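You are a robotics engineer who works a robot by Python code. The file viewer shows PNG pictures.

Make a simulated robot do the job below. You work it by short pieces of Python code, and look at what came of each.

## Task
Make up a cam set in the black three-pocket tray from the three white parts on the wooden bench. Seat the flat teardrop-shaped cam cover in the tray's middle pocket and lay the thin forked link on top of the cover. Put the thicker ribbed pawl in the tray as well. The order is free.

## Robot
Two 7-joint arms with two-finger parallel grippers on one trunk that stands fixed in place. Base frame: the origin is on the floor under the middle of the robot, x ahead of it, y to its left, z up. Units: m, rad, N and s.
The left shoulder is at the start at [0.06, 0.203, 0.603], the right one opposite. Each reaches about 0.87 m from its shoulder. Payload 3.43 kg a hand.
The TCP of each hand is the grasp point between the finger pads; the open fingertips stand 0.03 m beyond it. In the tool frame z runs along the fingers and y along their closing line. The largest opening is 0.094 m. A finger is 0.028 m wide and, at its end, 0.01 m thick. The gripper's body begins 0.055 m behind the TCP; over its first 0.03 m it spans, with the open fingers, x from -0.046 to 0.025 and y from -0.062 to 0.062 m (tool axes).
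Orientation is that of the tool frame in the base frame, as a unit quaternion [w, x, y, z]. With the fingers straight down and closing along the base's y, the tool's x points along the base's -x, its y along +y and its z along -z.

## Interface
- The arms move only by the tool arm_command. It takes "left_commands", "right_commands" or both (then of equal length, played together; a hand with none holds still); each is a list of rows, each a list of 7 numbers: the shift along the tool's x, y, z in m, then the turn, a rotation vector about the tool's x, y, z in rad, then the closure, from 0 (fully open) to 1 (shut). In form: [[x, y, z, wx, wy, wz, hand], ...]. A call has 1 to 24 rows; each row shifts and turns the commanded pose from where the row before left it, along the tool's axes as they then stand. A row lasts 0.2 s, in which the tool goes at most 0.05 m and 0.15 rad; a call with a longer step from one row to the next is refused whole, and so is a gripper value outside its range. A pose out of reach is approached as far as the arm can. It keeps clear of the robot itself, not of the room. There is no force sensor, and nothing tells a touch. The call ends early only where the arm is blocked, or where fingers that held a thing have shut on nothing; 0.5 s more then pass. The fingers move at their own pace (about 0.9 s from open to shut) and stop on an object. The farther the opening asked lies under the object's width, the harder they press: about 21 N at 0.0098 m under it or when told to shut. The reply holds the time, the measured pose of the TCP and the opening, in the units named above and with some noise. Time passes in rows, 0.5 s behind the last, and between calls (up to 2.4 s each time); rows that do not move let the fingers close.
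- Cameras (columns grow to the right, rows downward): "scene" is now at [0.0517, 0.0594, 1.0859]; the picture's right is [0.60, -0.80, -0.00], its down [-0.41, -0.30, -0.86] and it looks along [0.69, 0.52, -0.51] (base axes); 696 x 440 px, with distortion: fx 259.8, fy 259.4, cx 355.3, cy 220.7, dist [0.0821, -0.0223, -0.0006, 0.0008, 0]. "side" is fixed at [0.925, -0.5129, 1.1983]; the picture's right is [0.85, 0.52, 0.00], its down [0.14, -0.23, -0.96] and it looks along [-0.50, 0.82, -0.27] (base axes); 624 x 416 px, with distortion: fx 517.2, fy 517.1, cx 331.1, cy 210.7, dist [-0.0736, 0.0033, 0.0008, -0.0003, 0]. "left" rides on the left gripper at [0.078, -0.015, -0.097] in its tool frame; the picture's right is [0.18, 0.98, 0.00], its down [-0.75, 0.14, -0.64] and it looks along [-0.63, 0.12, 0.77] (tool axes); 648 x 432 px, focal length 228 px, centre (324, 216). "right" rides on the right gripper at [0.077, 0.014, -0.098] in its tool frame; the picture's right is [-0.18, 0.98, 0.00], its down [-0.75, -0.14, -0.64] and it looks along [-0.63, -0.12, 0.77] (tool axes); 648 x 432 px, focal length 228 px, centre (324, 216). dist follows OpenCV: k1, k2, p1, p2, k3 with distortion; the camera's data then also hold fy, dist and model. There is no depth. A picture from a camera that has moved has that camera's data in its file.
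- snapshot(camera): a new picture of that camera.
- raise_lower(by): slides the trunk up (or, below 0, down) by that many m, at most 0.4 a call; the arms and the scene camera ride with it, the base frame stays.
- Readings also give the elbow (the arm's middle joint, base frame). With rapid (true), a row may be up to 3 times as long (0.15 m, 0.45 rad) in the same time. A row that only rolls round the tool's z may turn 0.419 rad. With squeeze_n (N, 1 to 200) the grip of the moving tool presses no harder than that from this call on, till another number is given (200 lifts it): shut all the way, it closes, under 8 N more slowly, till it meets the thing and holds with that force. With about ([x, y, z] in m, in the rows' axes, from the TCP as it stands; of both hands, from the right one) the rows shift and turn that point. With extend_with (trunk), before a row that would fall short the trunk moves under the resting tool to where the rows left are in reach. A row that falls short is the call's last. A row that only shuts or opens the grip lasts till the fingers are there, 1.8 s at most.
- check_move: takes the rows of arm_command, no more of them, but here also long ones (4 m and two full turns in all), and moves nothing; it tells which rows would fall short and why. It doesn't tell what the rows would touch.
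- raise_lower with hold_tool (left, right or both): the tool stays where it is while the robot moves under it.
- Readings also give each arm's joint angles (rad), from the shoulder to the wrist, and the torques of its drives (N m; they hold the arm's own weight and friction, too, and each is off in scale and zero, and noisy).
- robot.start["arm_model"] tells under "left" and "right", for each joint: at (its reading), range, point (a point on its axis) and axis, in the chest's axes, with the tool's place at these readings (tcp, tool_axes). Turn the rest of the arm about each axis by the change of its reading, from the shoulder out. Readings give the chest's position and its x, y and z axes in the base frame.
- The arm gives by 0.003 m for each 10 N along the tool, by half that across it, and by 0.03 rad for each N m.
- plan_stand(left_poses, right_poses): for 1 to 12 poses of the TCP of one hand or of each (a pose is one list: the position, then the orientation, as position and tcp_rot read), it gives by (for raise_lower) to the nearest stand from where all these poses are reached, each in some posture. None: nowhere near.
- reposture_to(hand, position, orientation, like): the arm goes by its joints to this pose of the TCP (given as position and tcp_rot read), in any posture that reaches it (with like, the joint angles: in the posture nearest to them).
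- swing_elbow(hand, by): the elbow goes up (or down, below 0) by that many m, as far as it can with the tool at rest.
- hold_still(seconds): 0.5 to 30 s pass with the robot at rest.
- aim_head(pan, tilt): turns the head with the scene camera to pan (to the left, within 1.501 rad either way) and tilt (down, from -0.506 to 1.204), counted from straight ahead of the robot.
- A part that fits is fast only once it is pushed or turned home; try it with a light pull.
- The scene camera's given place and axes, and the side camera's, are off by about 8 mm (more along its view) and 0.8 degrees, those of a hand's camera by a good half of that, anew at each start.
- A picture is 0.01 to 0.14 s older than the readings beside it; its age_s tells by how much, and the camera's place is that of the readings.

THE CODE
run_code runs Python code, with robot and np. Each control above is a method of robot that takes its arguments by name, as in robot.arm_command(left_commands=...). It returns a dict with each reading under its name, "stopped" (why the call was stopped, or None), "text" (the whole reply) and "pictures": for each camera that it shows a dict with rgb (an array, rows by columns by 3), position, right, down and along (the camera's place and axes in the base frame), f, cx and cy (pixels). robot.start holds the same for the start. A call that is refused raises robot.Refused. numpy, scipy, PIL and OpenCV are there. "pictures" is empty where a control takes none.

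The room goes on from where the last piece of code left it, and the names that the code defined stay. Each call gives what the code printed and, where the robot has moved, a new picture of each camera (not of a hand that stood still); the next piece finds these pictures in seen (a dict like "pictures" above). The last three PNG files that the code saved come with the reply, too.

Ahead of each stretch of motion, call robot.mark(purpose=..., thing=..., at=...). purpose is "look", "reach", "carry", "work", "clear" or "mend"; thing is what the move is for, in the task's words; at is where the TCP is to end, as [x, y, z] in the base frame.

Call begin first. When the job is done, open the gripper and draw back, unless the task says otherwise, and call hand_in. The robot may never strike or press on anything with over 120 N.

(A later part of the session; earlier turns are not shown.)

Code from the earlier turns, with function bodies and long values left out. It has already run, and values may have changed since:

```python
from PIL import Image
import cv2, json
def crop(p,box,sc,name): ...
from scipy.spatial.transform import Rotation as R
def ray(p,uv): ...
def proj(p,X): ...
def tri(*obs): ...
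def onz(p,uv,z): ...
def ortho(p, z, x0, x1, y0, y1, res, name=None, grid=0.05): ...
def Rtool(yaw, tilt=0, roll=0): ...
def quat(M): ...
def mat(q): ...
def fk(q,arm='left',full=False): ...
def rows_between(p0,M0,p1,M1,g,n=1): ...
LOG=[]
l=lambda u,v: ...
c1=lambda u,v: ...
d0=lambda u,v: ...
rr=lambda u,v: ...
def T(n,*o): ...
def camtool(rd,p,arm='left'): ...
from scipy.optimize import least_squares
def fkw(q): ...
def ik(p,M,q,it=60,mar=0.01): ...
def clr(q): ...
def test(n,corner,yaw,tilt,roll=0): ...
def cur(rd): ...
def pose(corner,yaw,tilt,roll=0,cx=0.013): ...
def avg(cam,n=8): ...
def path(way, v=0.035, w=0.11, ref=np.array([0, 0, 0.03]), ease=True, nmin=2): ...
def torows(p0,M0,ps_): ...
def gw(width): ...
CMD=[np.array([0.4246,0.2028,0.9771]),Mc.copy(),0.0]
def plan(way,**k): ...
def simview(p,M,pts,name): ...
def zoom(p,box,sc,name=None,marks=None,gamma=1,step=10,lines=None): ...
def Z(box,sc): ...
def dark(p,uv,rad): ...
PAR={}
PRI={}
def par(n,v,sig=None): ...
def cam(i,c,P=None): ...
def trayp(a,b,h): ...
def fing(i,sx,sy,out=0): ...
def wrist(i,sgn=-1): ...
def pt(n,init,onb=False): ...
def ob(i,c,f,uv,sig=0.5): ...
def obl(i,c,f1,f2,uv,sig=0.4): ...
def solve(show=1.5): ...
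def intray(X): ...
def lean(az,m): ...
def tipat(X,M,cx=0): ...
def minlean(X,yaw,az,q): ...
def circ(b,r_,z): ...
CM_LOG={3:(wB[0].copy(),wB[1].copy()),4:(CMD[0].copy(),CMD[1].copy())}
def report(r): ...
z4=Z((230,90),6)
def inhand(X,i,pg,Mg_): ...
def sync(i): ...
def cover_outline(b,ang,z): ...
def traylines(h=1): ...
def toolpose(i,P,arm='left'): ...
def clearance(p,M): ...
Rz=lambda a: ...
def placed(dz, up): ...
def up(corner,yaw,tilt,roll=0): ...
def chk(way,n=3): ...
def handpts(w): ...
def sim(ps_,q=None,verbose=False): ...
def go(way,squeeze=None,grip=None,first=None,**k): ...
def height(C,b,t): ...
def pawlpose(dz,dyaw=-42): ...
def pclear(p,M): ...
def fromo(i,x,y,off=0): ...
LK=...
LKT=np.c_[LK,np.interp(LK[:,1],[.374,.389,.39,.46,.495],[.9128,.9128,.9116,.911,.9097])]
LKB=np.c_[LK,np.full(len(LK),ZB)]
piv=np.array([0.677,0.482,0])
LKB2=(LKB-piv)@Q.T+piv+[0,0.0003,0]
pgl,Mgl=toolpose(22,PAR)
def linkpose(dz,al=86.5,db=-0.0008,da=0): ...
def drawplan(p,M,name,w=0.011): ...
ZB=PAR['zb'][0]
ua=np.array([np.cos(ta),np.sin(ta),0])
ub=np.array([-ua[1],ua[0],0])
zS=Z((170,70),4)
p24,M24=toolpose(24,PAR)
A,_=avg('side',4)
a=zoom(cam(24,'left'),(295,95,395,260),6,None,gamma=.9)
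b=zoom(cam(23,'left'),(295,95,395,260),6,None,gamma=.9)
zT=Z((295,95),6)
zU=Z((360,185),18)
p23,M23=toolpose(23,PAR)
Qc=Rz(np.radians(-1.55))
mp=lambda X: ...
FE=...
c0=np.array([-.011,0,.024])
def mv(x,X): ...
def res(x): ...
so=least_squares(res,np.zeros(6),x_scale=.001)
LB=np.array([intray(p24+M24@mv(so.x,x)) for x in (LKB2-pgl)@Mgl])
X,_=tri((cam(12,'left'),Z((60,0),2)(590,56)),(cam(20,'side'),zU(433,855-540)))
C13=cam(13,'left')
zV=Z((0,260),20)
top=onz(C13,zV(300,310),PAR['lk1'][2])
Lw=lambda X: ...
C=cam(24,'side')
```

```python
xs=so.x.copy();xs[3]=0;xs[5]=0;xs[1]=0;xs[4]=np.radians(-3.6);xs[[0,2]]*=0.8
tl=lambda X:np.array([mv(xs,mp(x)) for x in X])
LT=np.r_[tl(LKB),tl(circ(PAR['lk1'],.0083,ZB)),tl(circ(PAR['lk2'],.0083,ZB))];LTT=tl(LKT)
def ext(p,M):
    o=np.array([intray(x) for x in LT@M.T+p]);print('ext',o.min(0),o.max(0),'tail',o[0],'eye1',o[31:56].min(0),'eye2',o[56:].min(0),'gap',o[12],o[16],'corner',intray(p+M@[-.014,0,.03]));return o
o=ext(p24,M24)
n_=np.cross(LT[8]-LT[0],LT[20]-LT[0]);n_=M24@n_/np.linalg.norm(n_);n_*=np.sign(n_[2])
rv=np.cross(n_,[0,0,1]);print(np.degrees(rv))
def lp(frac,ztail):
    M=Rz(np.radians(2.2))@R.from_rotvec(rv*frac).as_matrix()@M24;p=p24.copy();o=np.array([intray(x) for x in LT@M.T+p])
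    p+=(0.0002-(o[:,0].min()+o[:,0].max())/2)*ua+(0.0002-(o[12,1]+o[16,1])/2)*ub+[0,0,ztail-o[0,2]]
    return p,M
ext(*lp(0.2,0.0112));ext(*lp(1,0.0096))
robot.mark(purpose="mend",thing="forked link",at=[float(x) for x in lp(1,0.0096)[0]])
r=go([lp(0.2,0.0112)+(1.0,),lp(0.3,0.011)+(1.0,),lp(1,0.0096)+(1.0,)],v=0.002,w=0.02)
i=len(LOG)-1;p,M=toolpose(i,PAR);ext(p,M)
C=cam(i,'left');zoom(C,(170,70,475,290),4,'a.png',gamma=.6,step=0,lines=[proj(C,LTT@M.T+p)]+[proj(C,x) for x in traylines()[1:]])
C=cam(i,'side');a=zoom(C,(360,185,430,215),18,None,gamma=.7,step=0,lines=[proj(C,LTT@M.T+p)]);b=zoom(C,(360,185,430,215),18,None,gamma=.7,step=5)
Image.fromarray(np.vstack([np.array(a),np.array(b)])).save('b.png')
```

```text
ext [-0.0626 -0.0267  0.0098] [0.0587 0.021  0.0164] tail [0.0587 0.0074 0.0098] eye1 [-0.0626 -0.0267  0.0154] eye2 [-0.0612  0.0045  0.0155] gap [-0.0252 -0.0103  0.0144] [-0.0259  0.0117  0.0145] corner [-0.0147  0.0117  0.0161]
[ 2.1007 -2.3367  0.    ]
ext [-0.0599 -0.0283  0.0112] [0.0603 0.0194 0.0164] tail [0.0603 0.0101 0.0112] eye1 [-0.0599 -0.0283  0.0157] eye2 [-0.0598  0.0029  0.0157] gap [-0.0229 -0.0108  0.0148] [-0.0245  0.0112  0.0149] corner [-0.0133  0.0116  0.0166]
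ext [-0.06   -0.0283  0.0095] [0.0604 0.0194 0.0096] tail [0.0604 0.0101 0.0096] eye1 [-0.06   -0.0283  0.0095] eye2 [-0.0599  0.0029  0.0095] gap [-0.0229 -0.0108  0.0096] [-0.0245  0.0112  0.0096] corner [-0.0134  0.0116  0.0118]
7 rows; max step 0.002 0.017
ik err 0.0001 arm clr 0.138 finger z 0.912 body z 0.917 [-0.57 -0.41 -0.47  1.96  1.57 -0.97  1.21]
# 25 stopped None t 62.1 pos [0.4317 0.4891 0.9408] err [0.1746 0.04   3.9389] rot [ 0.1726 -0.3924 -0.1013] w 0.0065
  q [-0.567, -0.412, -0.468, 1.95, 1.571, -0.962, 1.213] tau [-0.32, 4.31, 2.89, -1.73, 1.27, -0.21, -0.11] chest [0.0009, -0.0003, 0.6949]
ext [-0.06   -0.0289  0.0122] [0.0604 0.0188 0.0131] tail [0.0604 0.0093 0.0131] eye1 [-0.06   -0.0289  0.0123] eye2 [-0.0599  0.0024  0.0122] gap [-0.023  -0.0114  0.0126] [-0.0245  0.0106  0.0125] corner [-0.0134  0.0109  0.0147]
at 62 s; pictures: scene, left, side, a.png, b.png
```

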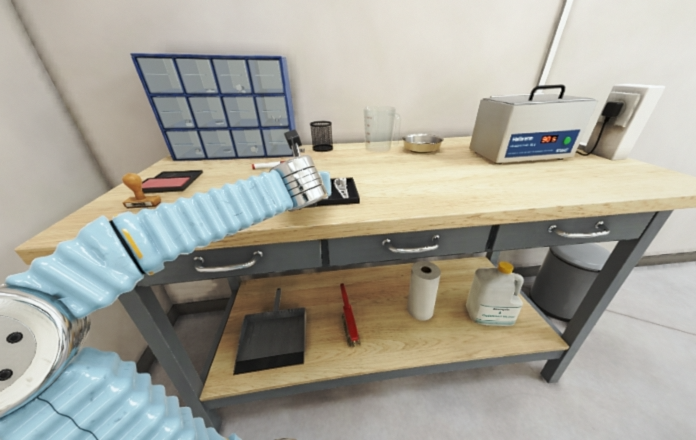

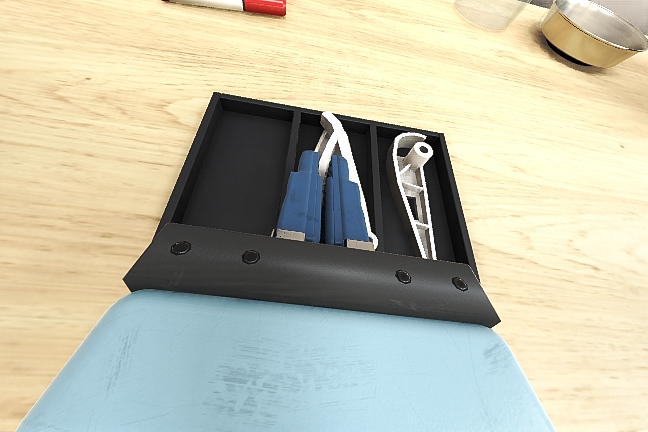

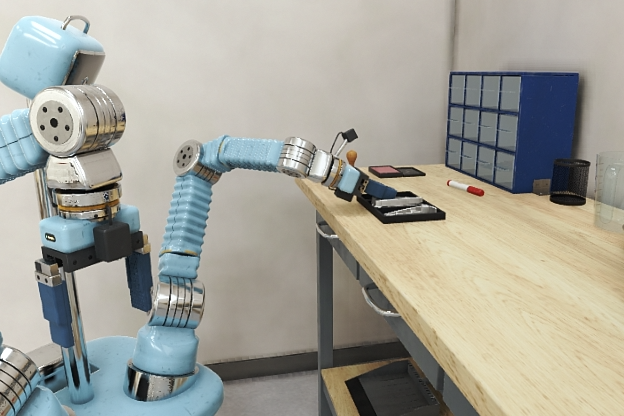

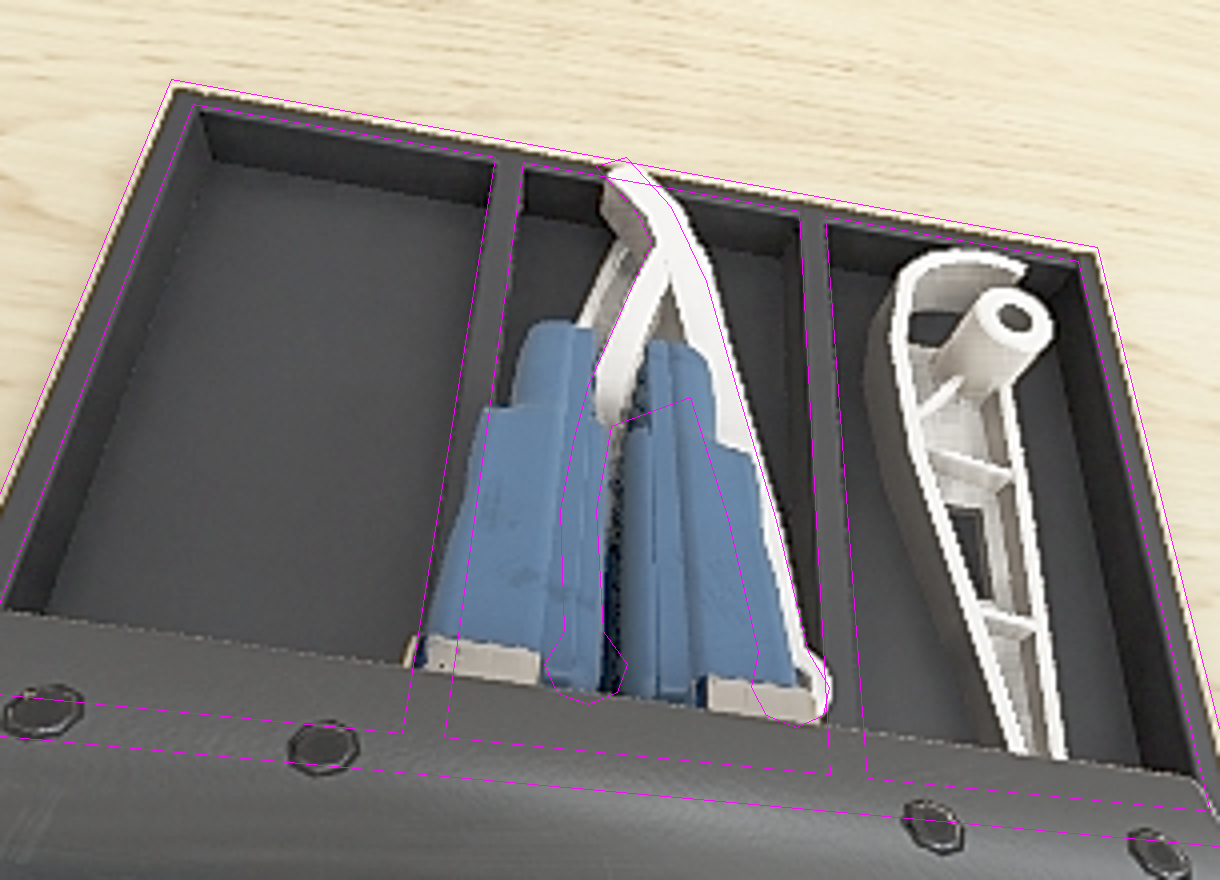

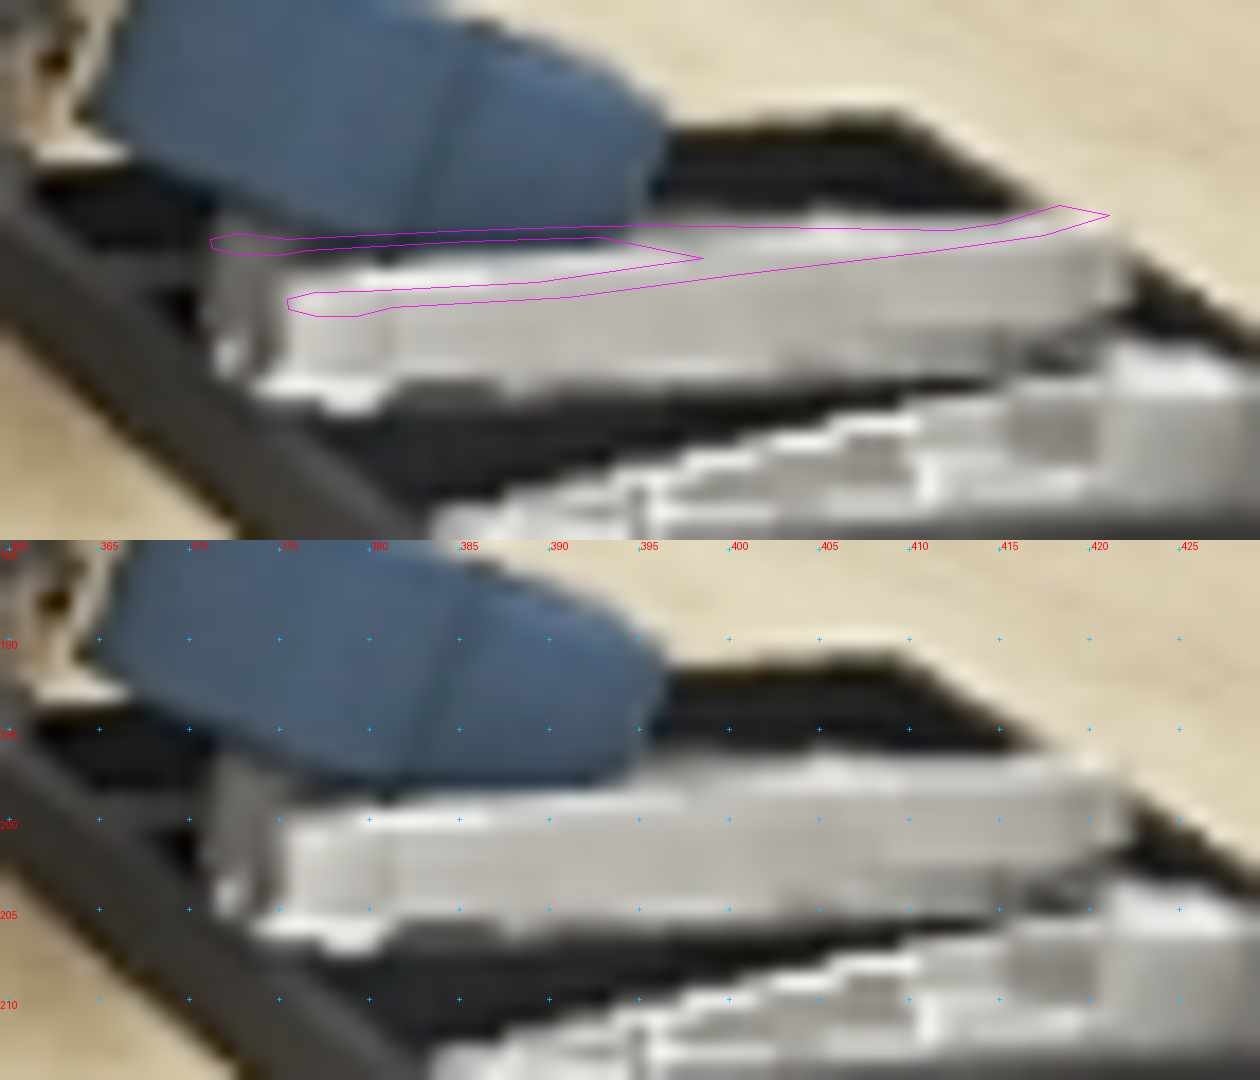

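```python
cn=CMD[0]+CMD[1]@[-.014,0,.03];Mh=CMD[1].copy();ph=CMD[0]+[0,0,0.0032]
g5=gw(0.012)
robot.mark(purpose="clear",thing="forked link",at=[float(x) for x in ph-0.05*ua+[0,0,.035]])
rows=rows_between(CMD[0],Mh,ph,Mh,1.0)+[[0,0,0,0,0,0,g5]]
CMD[0]=ph;CMD[2]=g5
ps_,r2=plan([(ph-0.001*ua+[0,0,.018],Mh,g5),(ph-0.015*ua+[0,0,.028],Mh,gw(0.03)),(ph-0.05*ua+[0,0,.035],Mh,gw(0.075))],v=0.008)
rows+=r2;print(robot.check_move(left_commands=rows)['text'],[round(0.094*(1-x[6]),3) for x in rows])
r=robot.arm_command(left_commands=rows);CMD[0],CMD[1],CMD[2]=ps_[-1];report(r)
i=len(LOG)-1
C=cam(i,'left');zoom(C,(250,85,420,235),7,'a.png',gamma=1)
C=cam(i,'side');zoom(C,(360,185,430,215),18,'b.png',gamma=.8,step=5)
```

```text
11 rows; max step 0.0084 0.0
every row is in reach [0.0, 0.012, 0.012, 0.012, 0.013, 0.021, 0.028, 0.037, 0.047, 0.056, 0.065, 0.072, 0.075]
# 26 stopped None t 65.1 pos [0.3971 0.4533 0.975 ] err [ 1.0118 -0.4866 -0.0611] rot [-0.2192  0.1708 -0.0593] w 0.0755
  q [-0.571, -0.482, -0.291, 1.951, 1.656, -1.143, 1.141] tau [-0.9, 2.8, 5.32, -6.28, -0.85, 0.43, -0.03] chest [0.0013, 0.0, 0.6947]
at 65 s; pictures: scene, left, side, a.png, b.png
```

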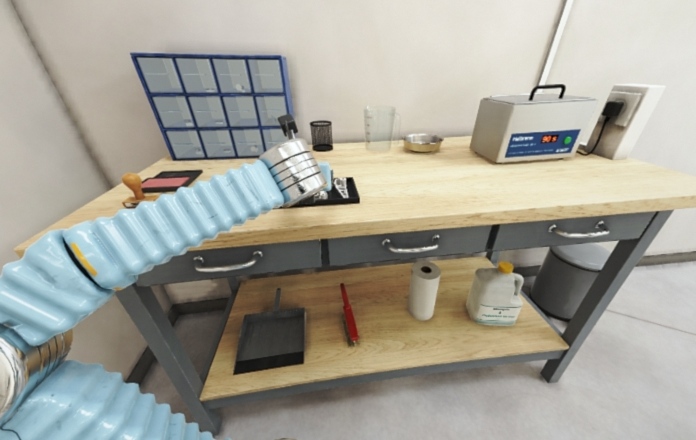

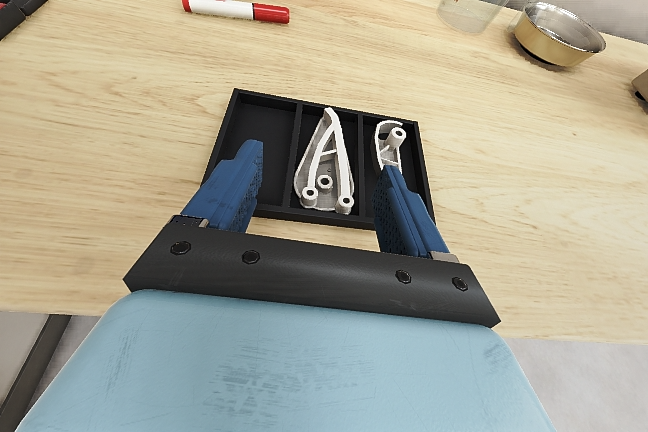

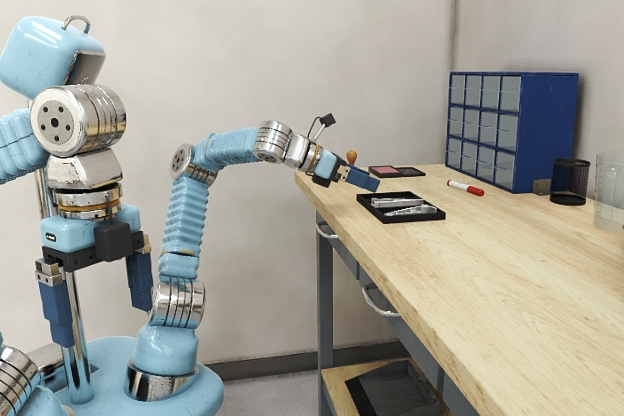

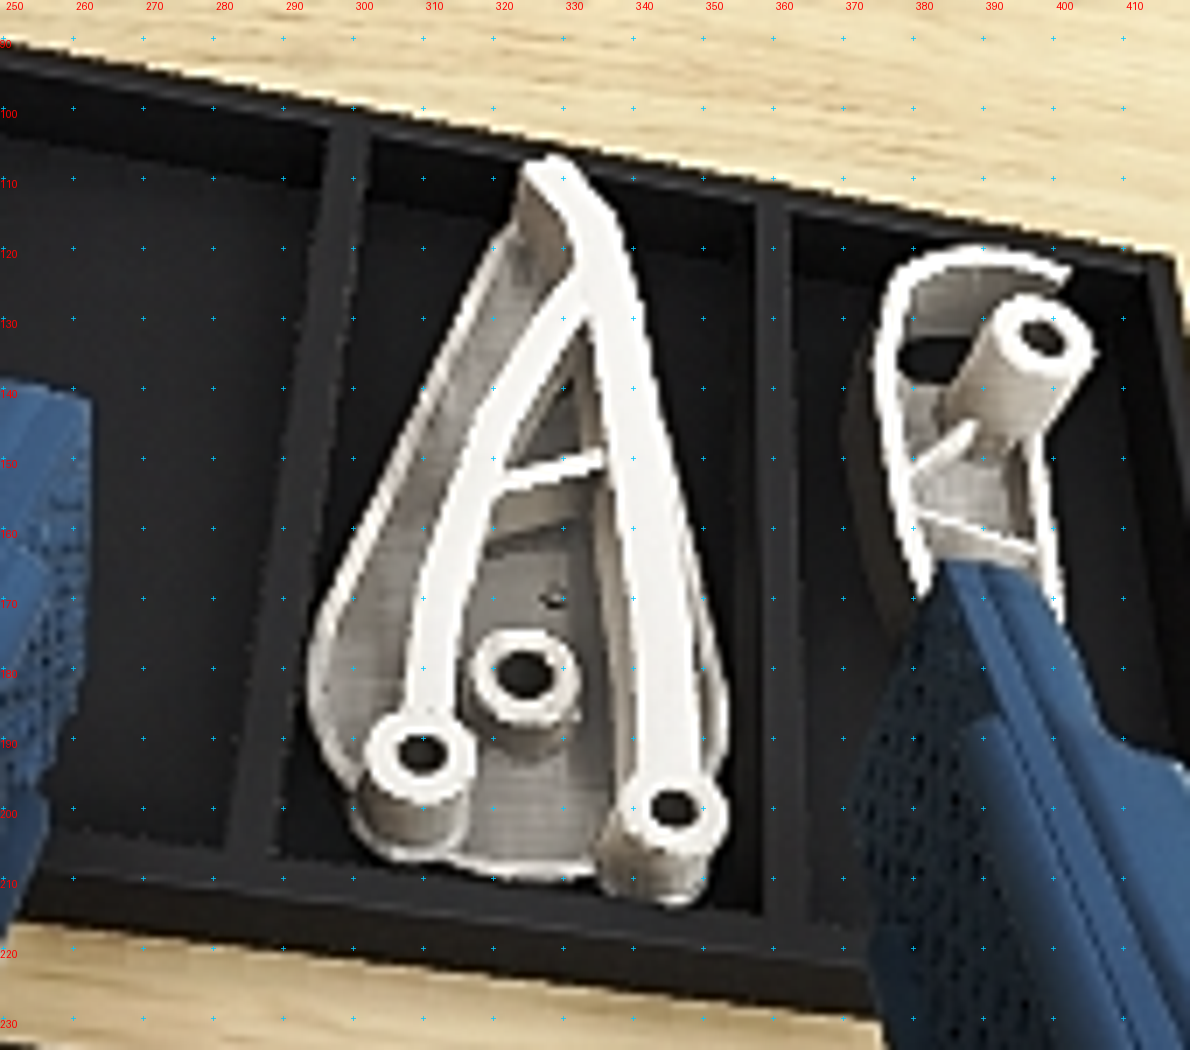

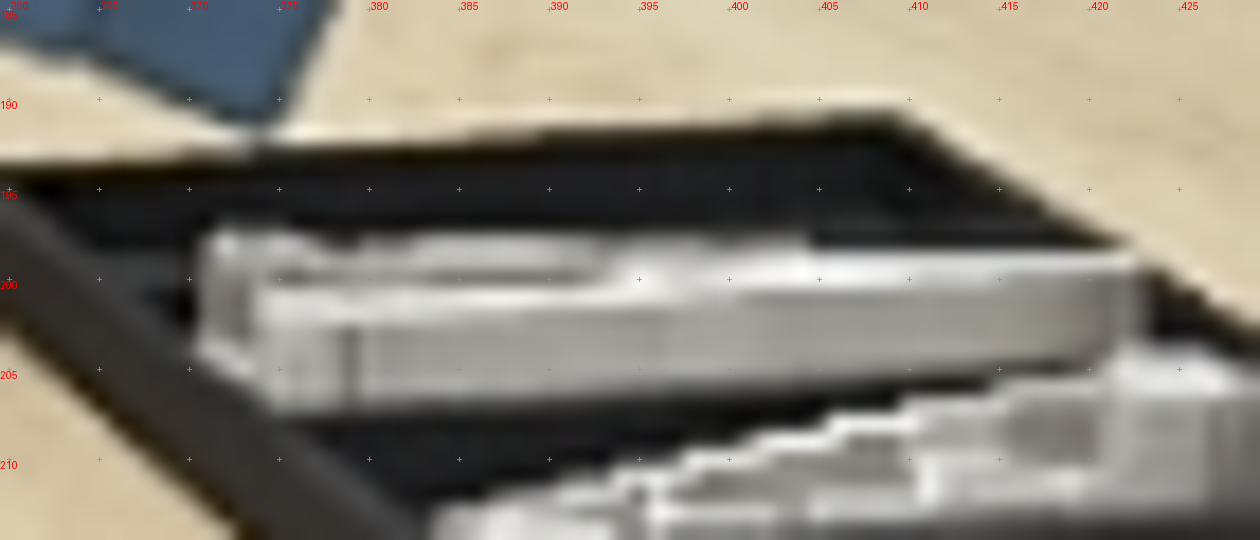

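```python
zW=Z((250,85),7)
ob(26,'left',trayp(1,-1,1),zW(1173,256),.5);ob(26,'left',pt('pboss2',0),zW(1040,337),.3)
obl(26,'left',trayp(1,-1,1),trayp(1,1,1),zW(3,40));obl(26,'left',trayp(-1,-1,0),trayp(-1,1,0),zW(20,920));obl(26,'left',trayp(-1,-1,0),trayp(-1,1,0),zW(875,1019))
PRI['n26']=(np.zeros(6),np.array([.001]*3+[.003]*3))
SD=solve(2);print(PAR['n26'],PAR['tray'])
C=cam(26,'left');Cs=cam(26,'side')
def TT(n,*o):
    X,e=tri(*o);print(n,intray(X),np.array(e))
TT('eye2 top',(C,zW(423,754)),(Cs,zU(248,243)))
TT('eye1 top',(C,zW(673,808)),(Cs,zU(308,305)))
TT('tail',(C,zW(560,153)),(Cs,zU(1143,256)))
C12=cam(12,'left')
TT('cover boss',(C,zW(524,673)),(C12,Z((60,0),2)(590,56)))
TT('cover pin',(C,zW(553,596)),(C12,Z((60,0),2)(553,129)))
# cover rim height along its length, from the views before it was moved (outer wall foot and top)
C4=cam(4,'left');print('rim at wide end',height(C4,z4(553,188),z4(551,214)))
C6=cam(6,'left');print('rim at wide end',height(C6,z4(665,48),z4(668,66)))
TT('rim wide end, tri',(cam(4,'left'),z4(551,214)),(cam(0,'scene'),Z((150,155),16)(78,740-480)))
for z in (.009,.012,.013):print(z,intray(onz(C,zW(307,670),ZB+z)),intray(onz(C,zW(728,725),ZB+z)),intray(onz(C12,Z((60,0),2)(460,40),ZB+z)),intray(onz(C12,Z((60,0),2)(722,55),ZB+z)))
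for n,uv in(('eye2 foot',(410,862)),('eye1 foot',(670,906))):print(n,intray(onz(C,zW(*uv),ZB+.0125)))
a=zoom(cam(0,'side'),(335,140,624,235),4,None,step=0);b=zoom(cam(26,'side'),(335,140,624,235),4,None,step=0)
Image.fromarray(np.vstack([np.array(a),np.array(b)])).save('a.png')
zoom(cam(10,'side'),(360,182,430,212),18,'b.png',step=0)
```

```text
cost 56.487837517989455 479
[-0.0002 -0.0006  0.0001 -0.0004 -0.0005  0.0001] [0.4652 0.5054 0.7828 0.0678 0.1018 0.0153]
eye2 top [-0.0518  0.0138  0.0243] [0.0002 0.0002]
eye1 top [-0.0541 -0.0166  0.0239] [0. 0.]
tail [0.0613 0.001  0.0189] [0.0003 0.0003]
cover boss [-0.0316  0.0008  0.0145] [0.0004 0.0004]
cover pin [-0.0116 -0.0035  0.0057] [0. 0.]
rim at wide end (array([0.2097, 0.6778, 0.9003]), array([-0.0003, -0.0006,  0.008 ]))
rim at wide end (array([0.2399, 0.6553, 0.9003]), array([ 0.0003, -0.0008,  0.0048]))
rim wide end, tri [-0.061   0.303   0.0057] [0.0017 0.0017]
0.009 [-0.0317  0.0288  0.009 ] [-0.0312 -0.0277  0.009 ] [-0.0268 -0.0279  0.009 ] [-0.0359  0.0292  0.009 ]
0.012 [-0.0337  0.0287  0.012 ] [-0.0332 -0.0269  0.012 ] [-0.0279 -0.0275  0.012 ] [-0.0369  0.0282  0.012 ]
0.013 [-0.0344  0.0287  0.013 ] [-0.0339 -0.0266  0.013 ] [-0.0283 -0.0274  0.013 ] [-0.0372  0.0279  0.013 ]
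eye2 foot [-0.0597  0.0134  0.0125]
eye1 foot [-0.0613 -0.0192  0.0125]
at 65 s; pictures: a.png, b.png
```

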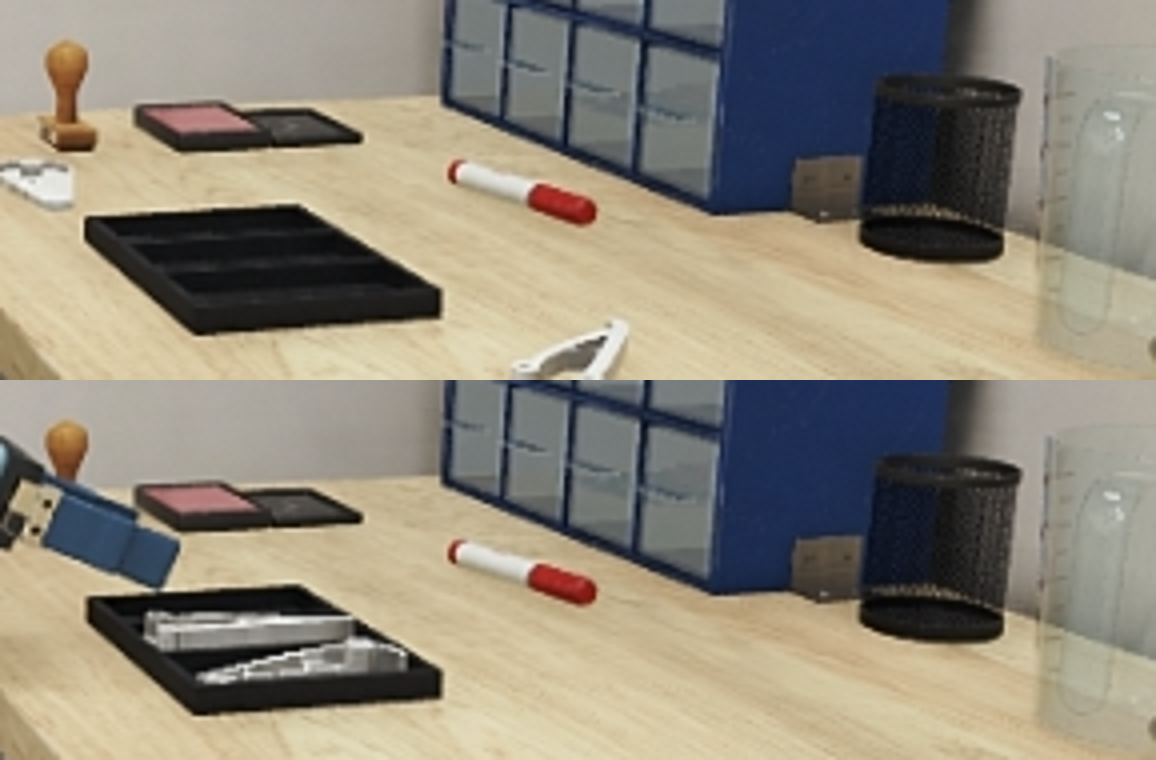

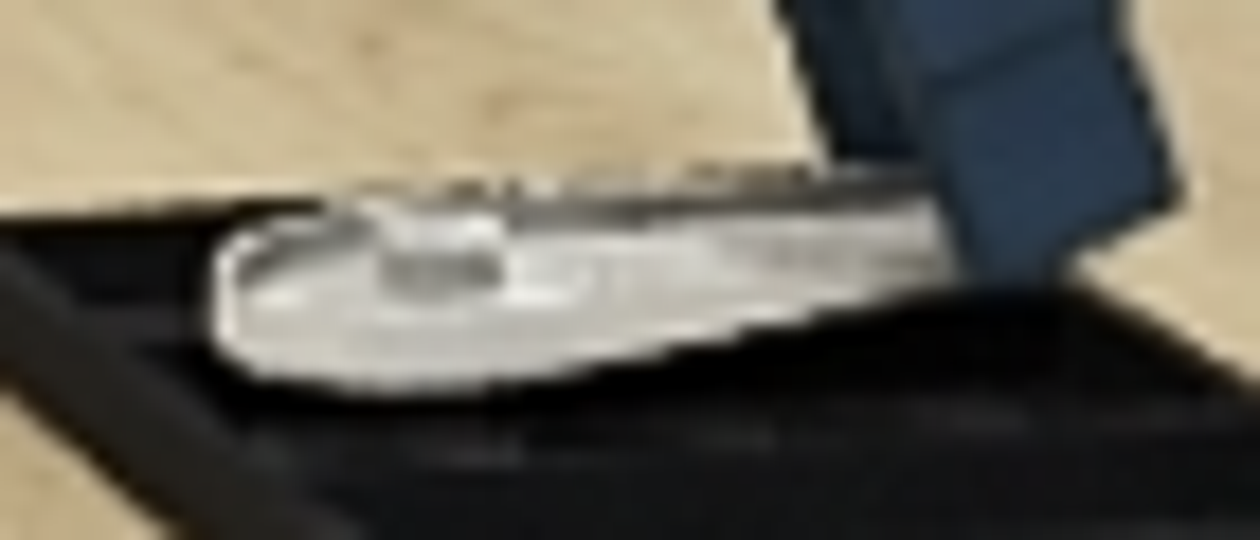

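```python
fin=up([0.355,0.385,0.99],43,52)+(0.0,)
robot.mark(purpose="clear",thing="forked link",at=[float(x) for x in fin[0]])
r=go([fin],v=0.022,w=0.07)
i=len(LOG)-1
zoom(cam(i,'left'),(240,50,430,190),6,'a.png',step=0)
zoom(cam(i,'side'),(350,180,450,228),12,'b.png',step=0,gamma=.8)
```

```text
7 rows; max step 0.0188 0.045
ik err 0.0000 arm clr 0.209 finger z 0.954 body z 0.961 [-0.62 -0.42 -0.04  1.73  1.97 -1.58  1.01]
# 27 stopped None t 66.9 pos [0.3454 0.3735 1.0185] err [ 1.3857 -1.2557 -1.002 ] rot [-0.0046  0.2992 -0.1508] w 0.093
  q [-0.628, -0.415, -0.052, 1.73, 1.969, -1.58, 1.016] tau [-0.87, 2.98, 3.99, -5.81, -0.84, 0.49, -0.04] chest [0.0013, -0.0001, 0.6949]
at 67 s; pictures: scene, left, side, a.png, b.png
```

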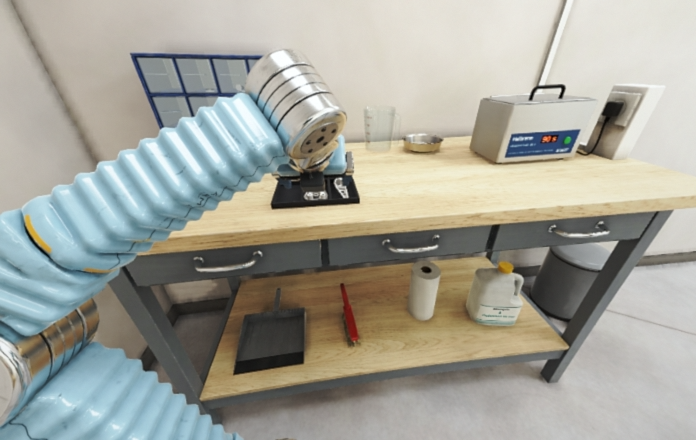

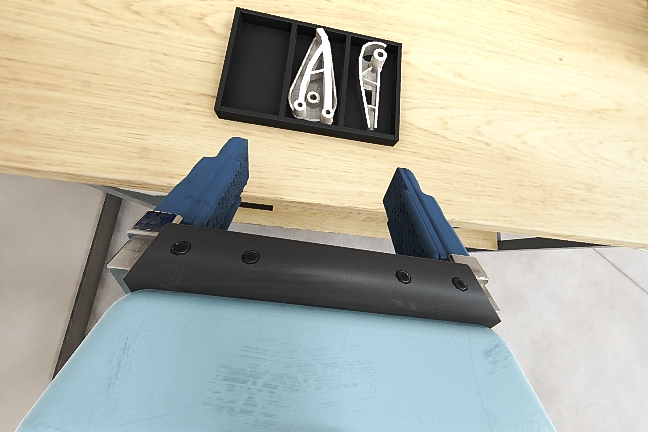

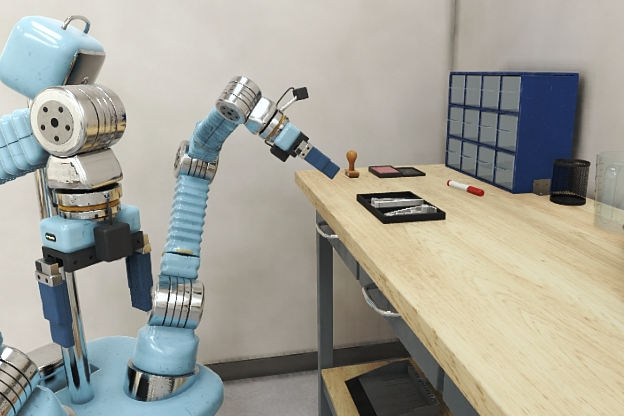

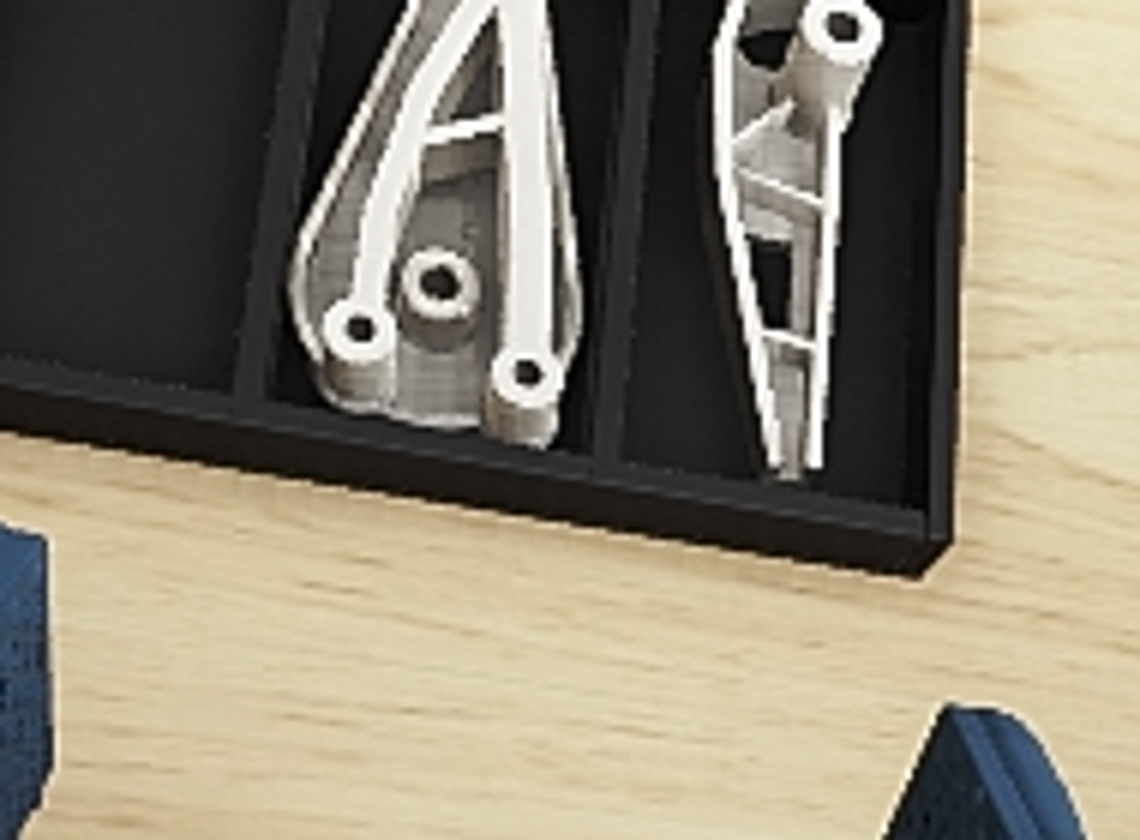

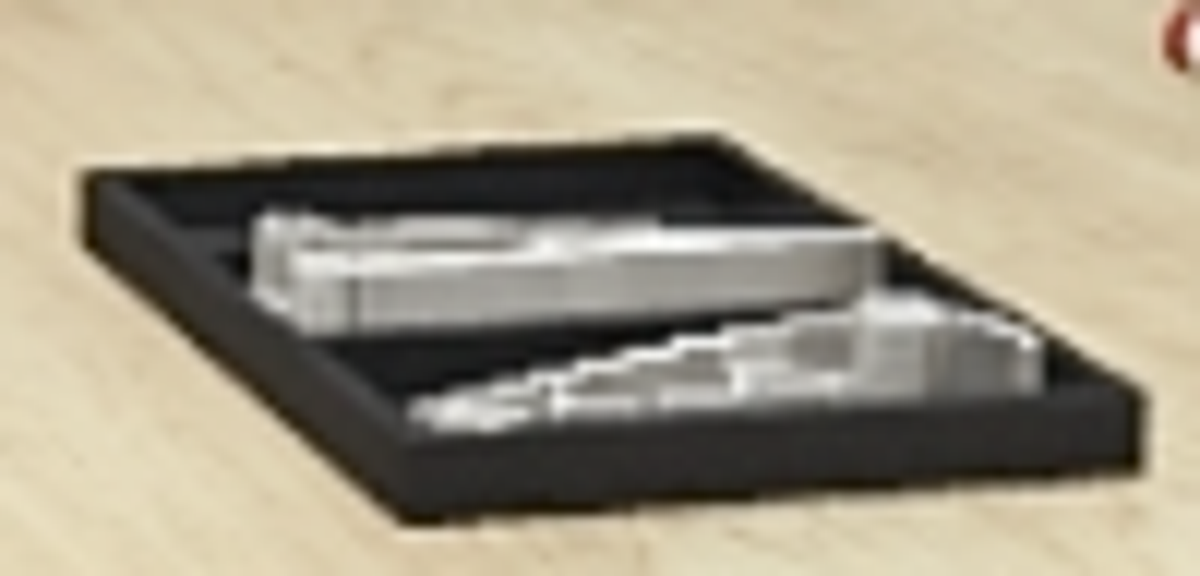

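Request:
hand_in()

```text
Handed in.
```

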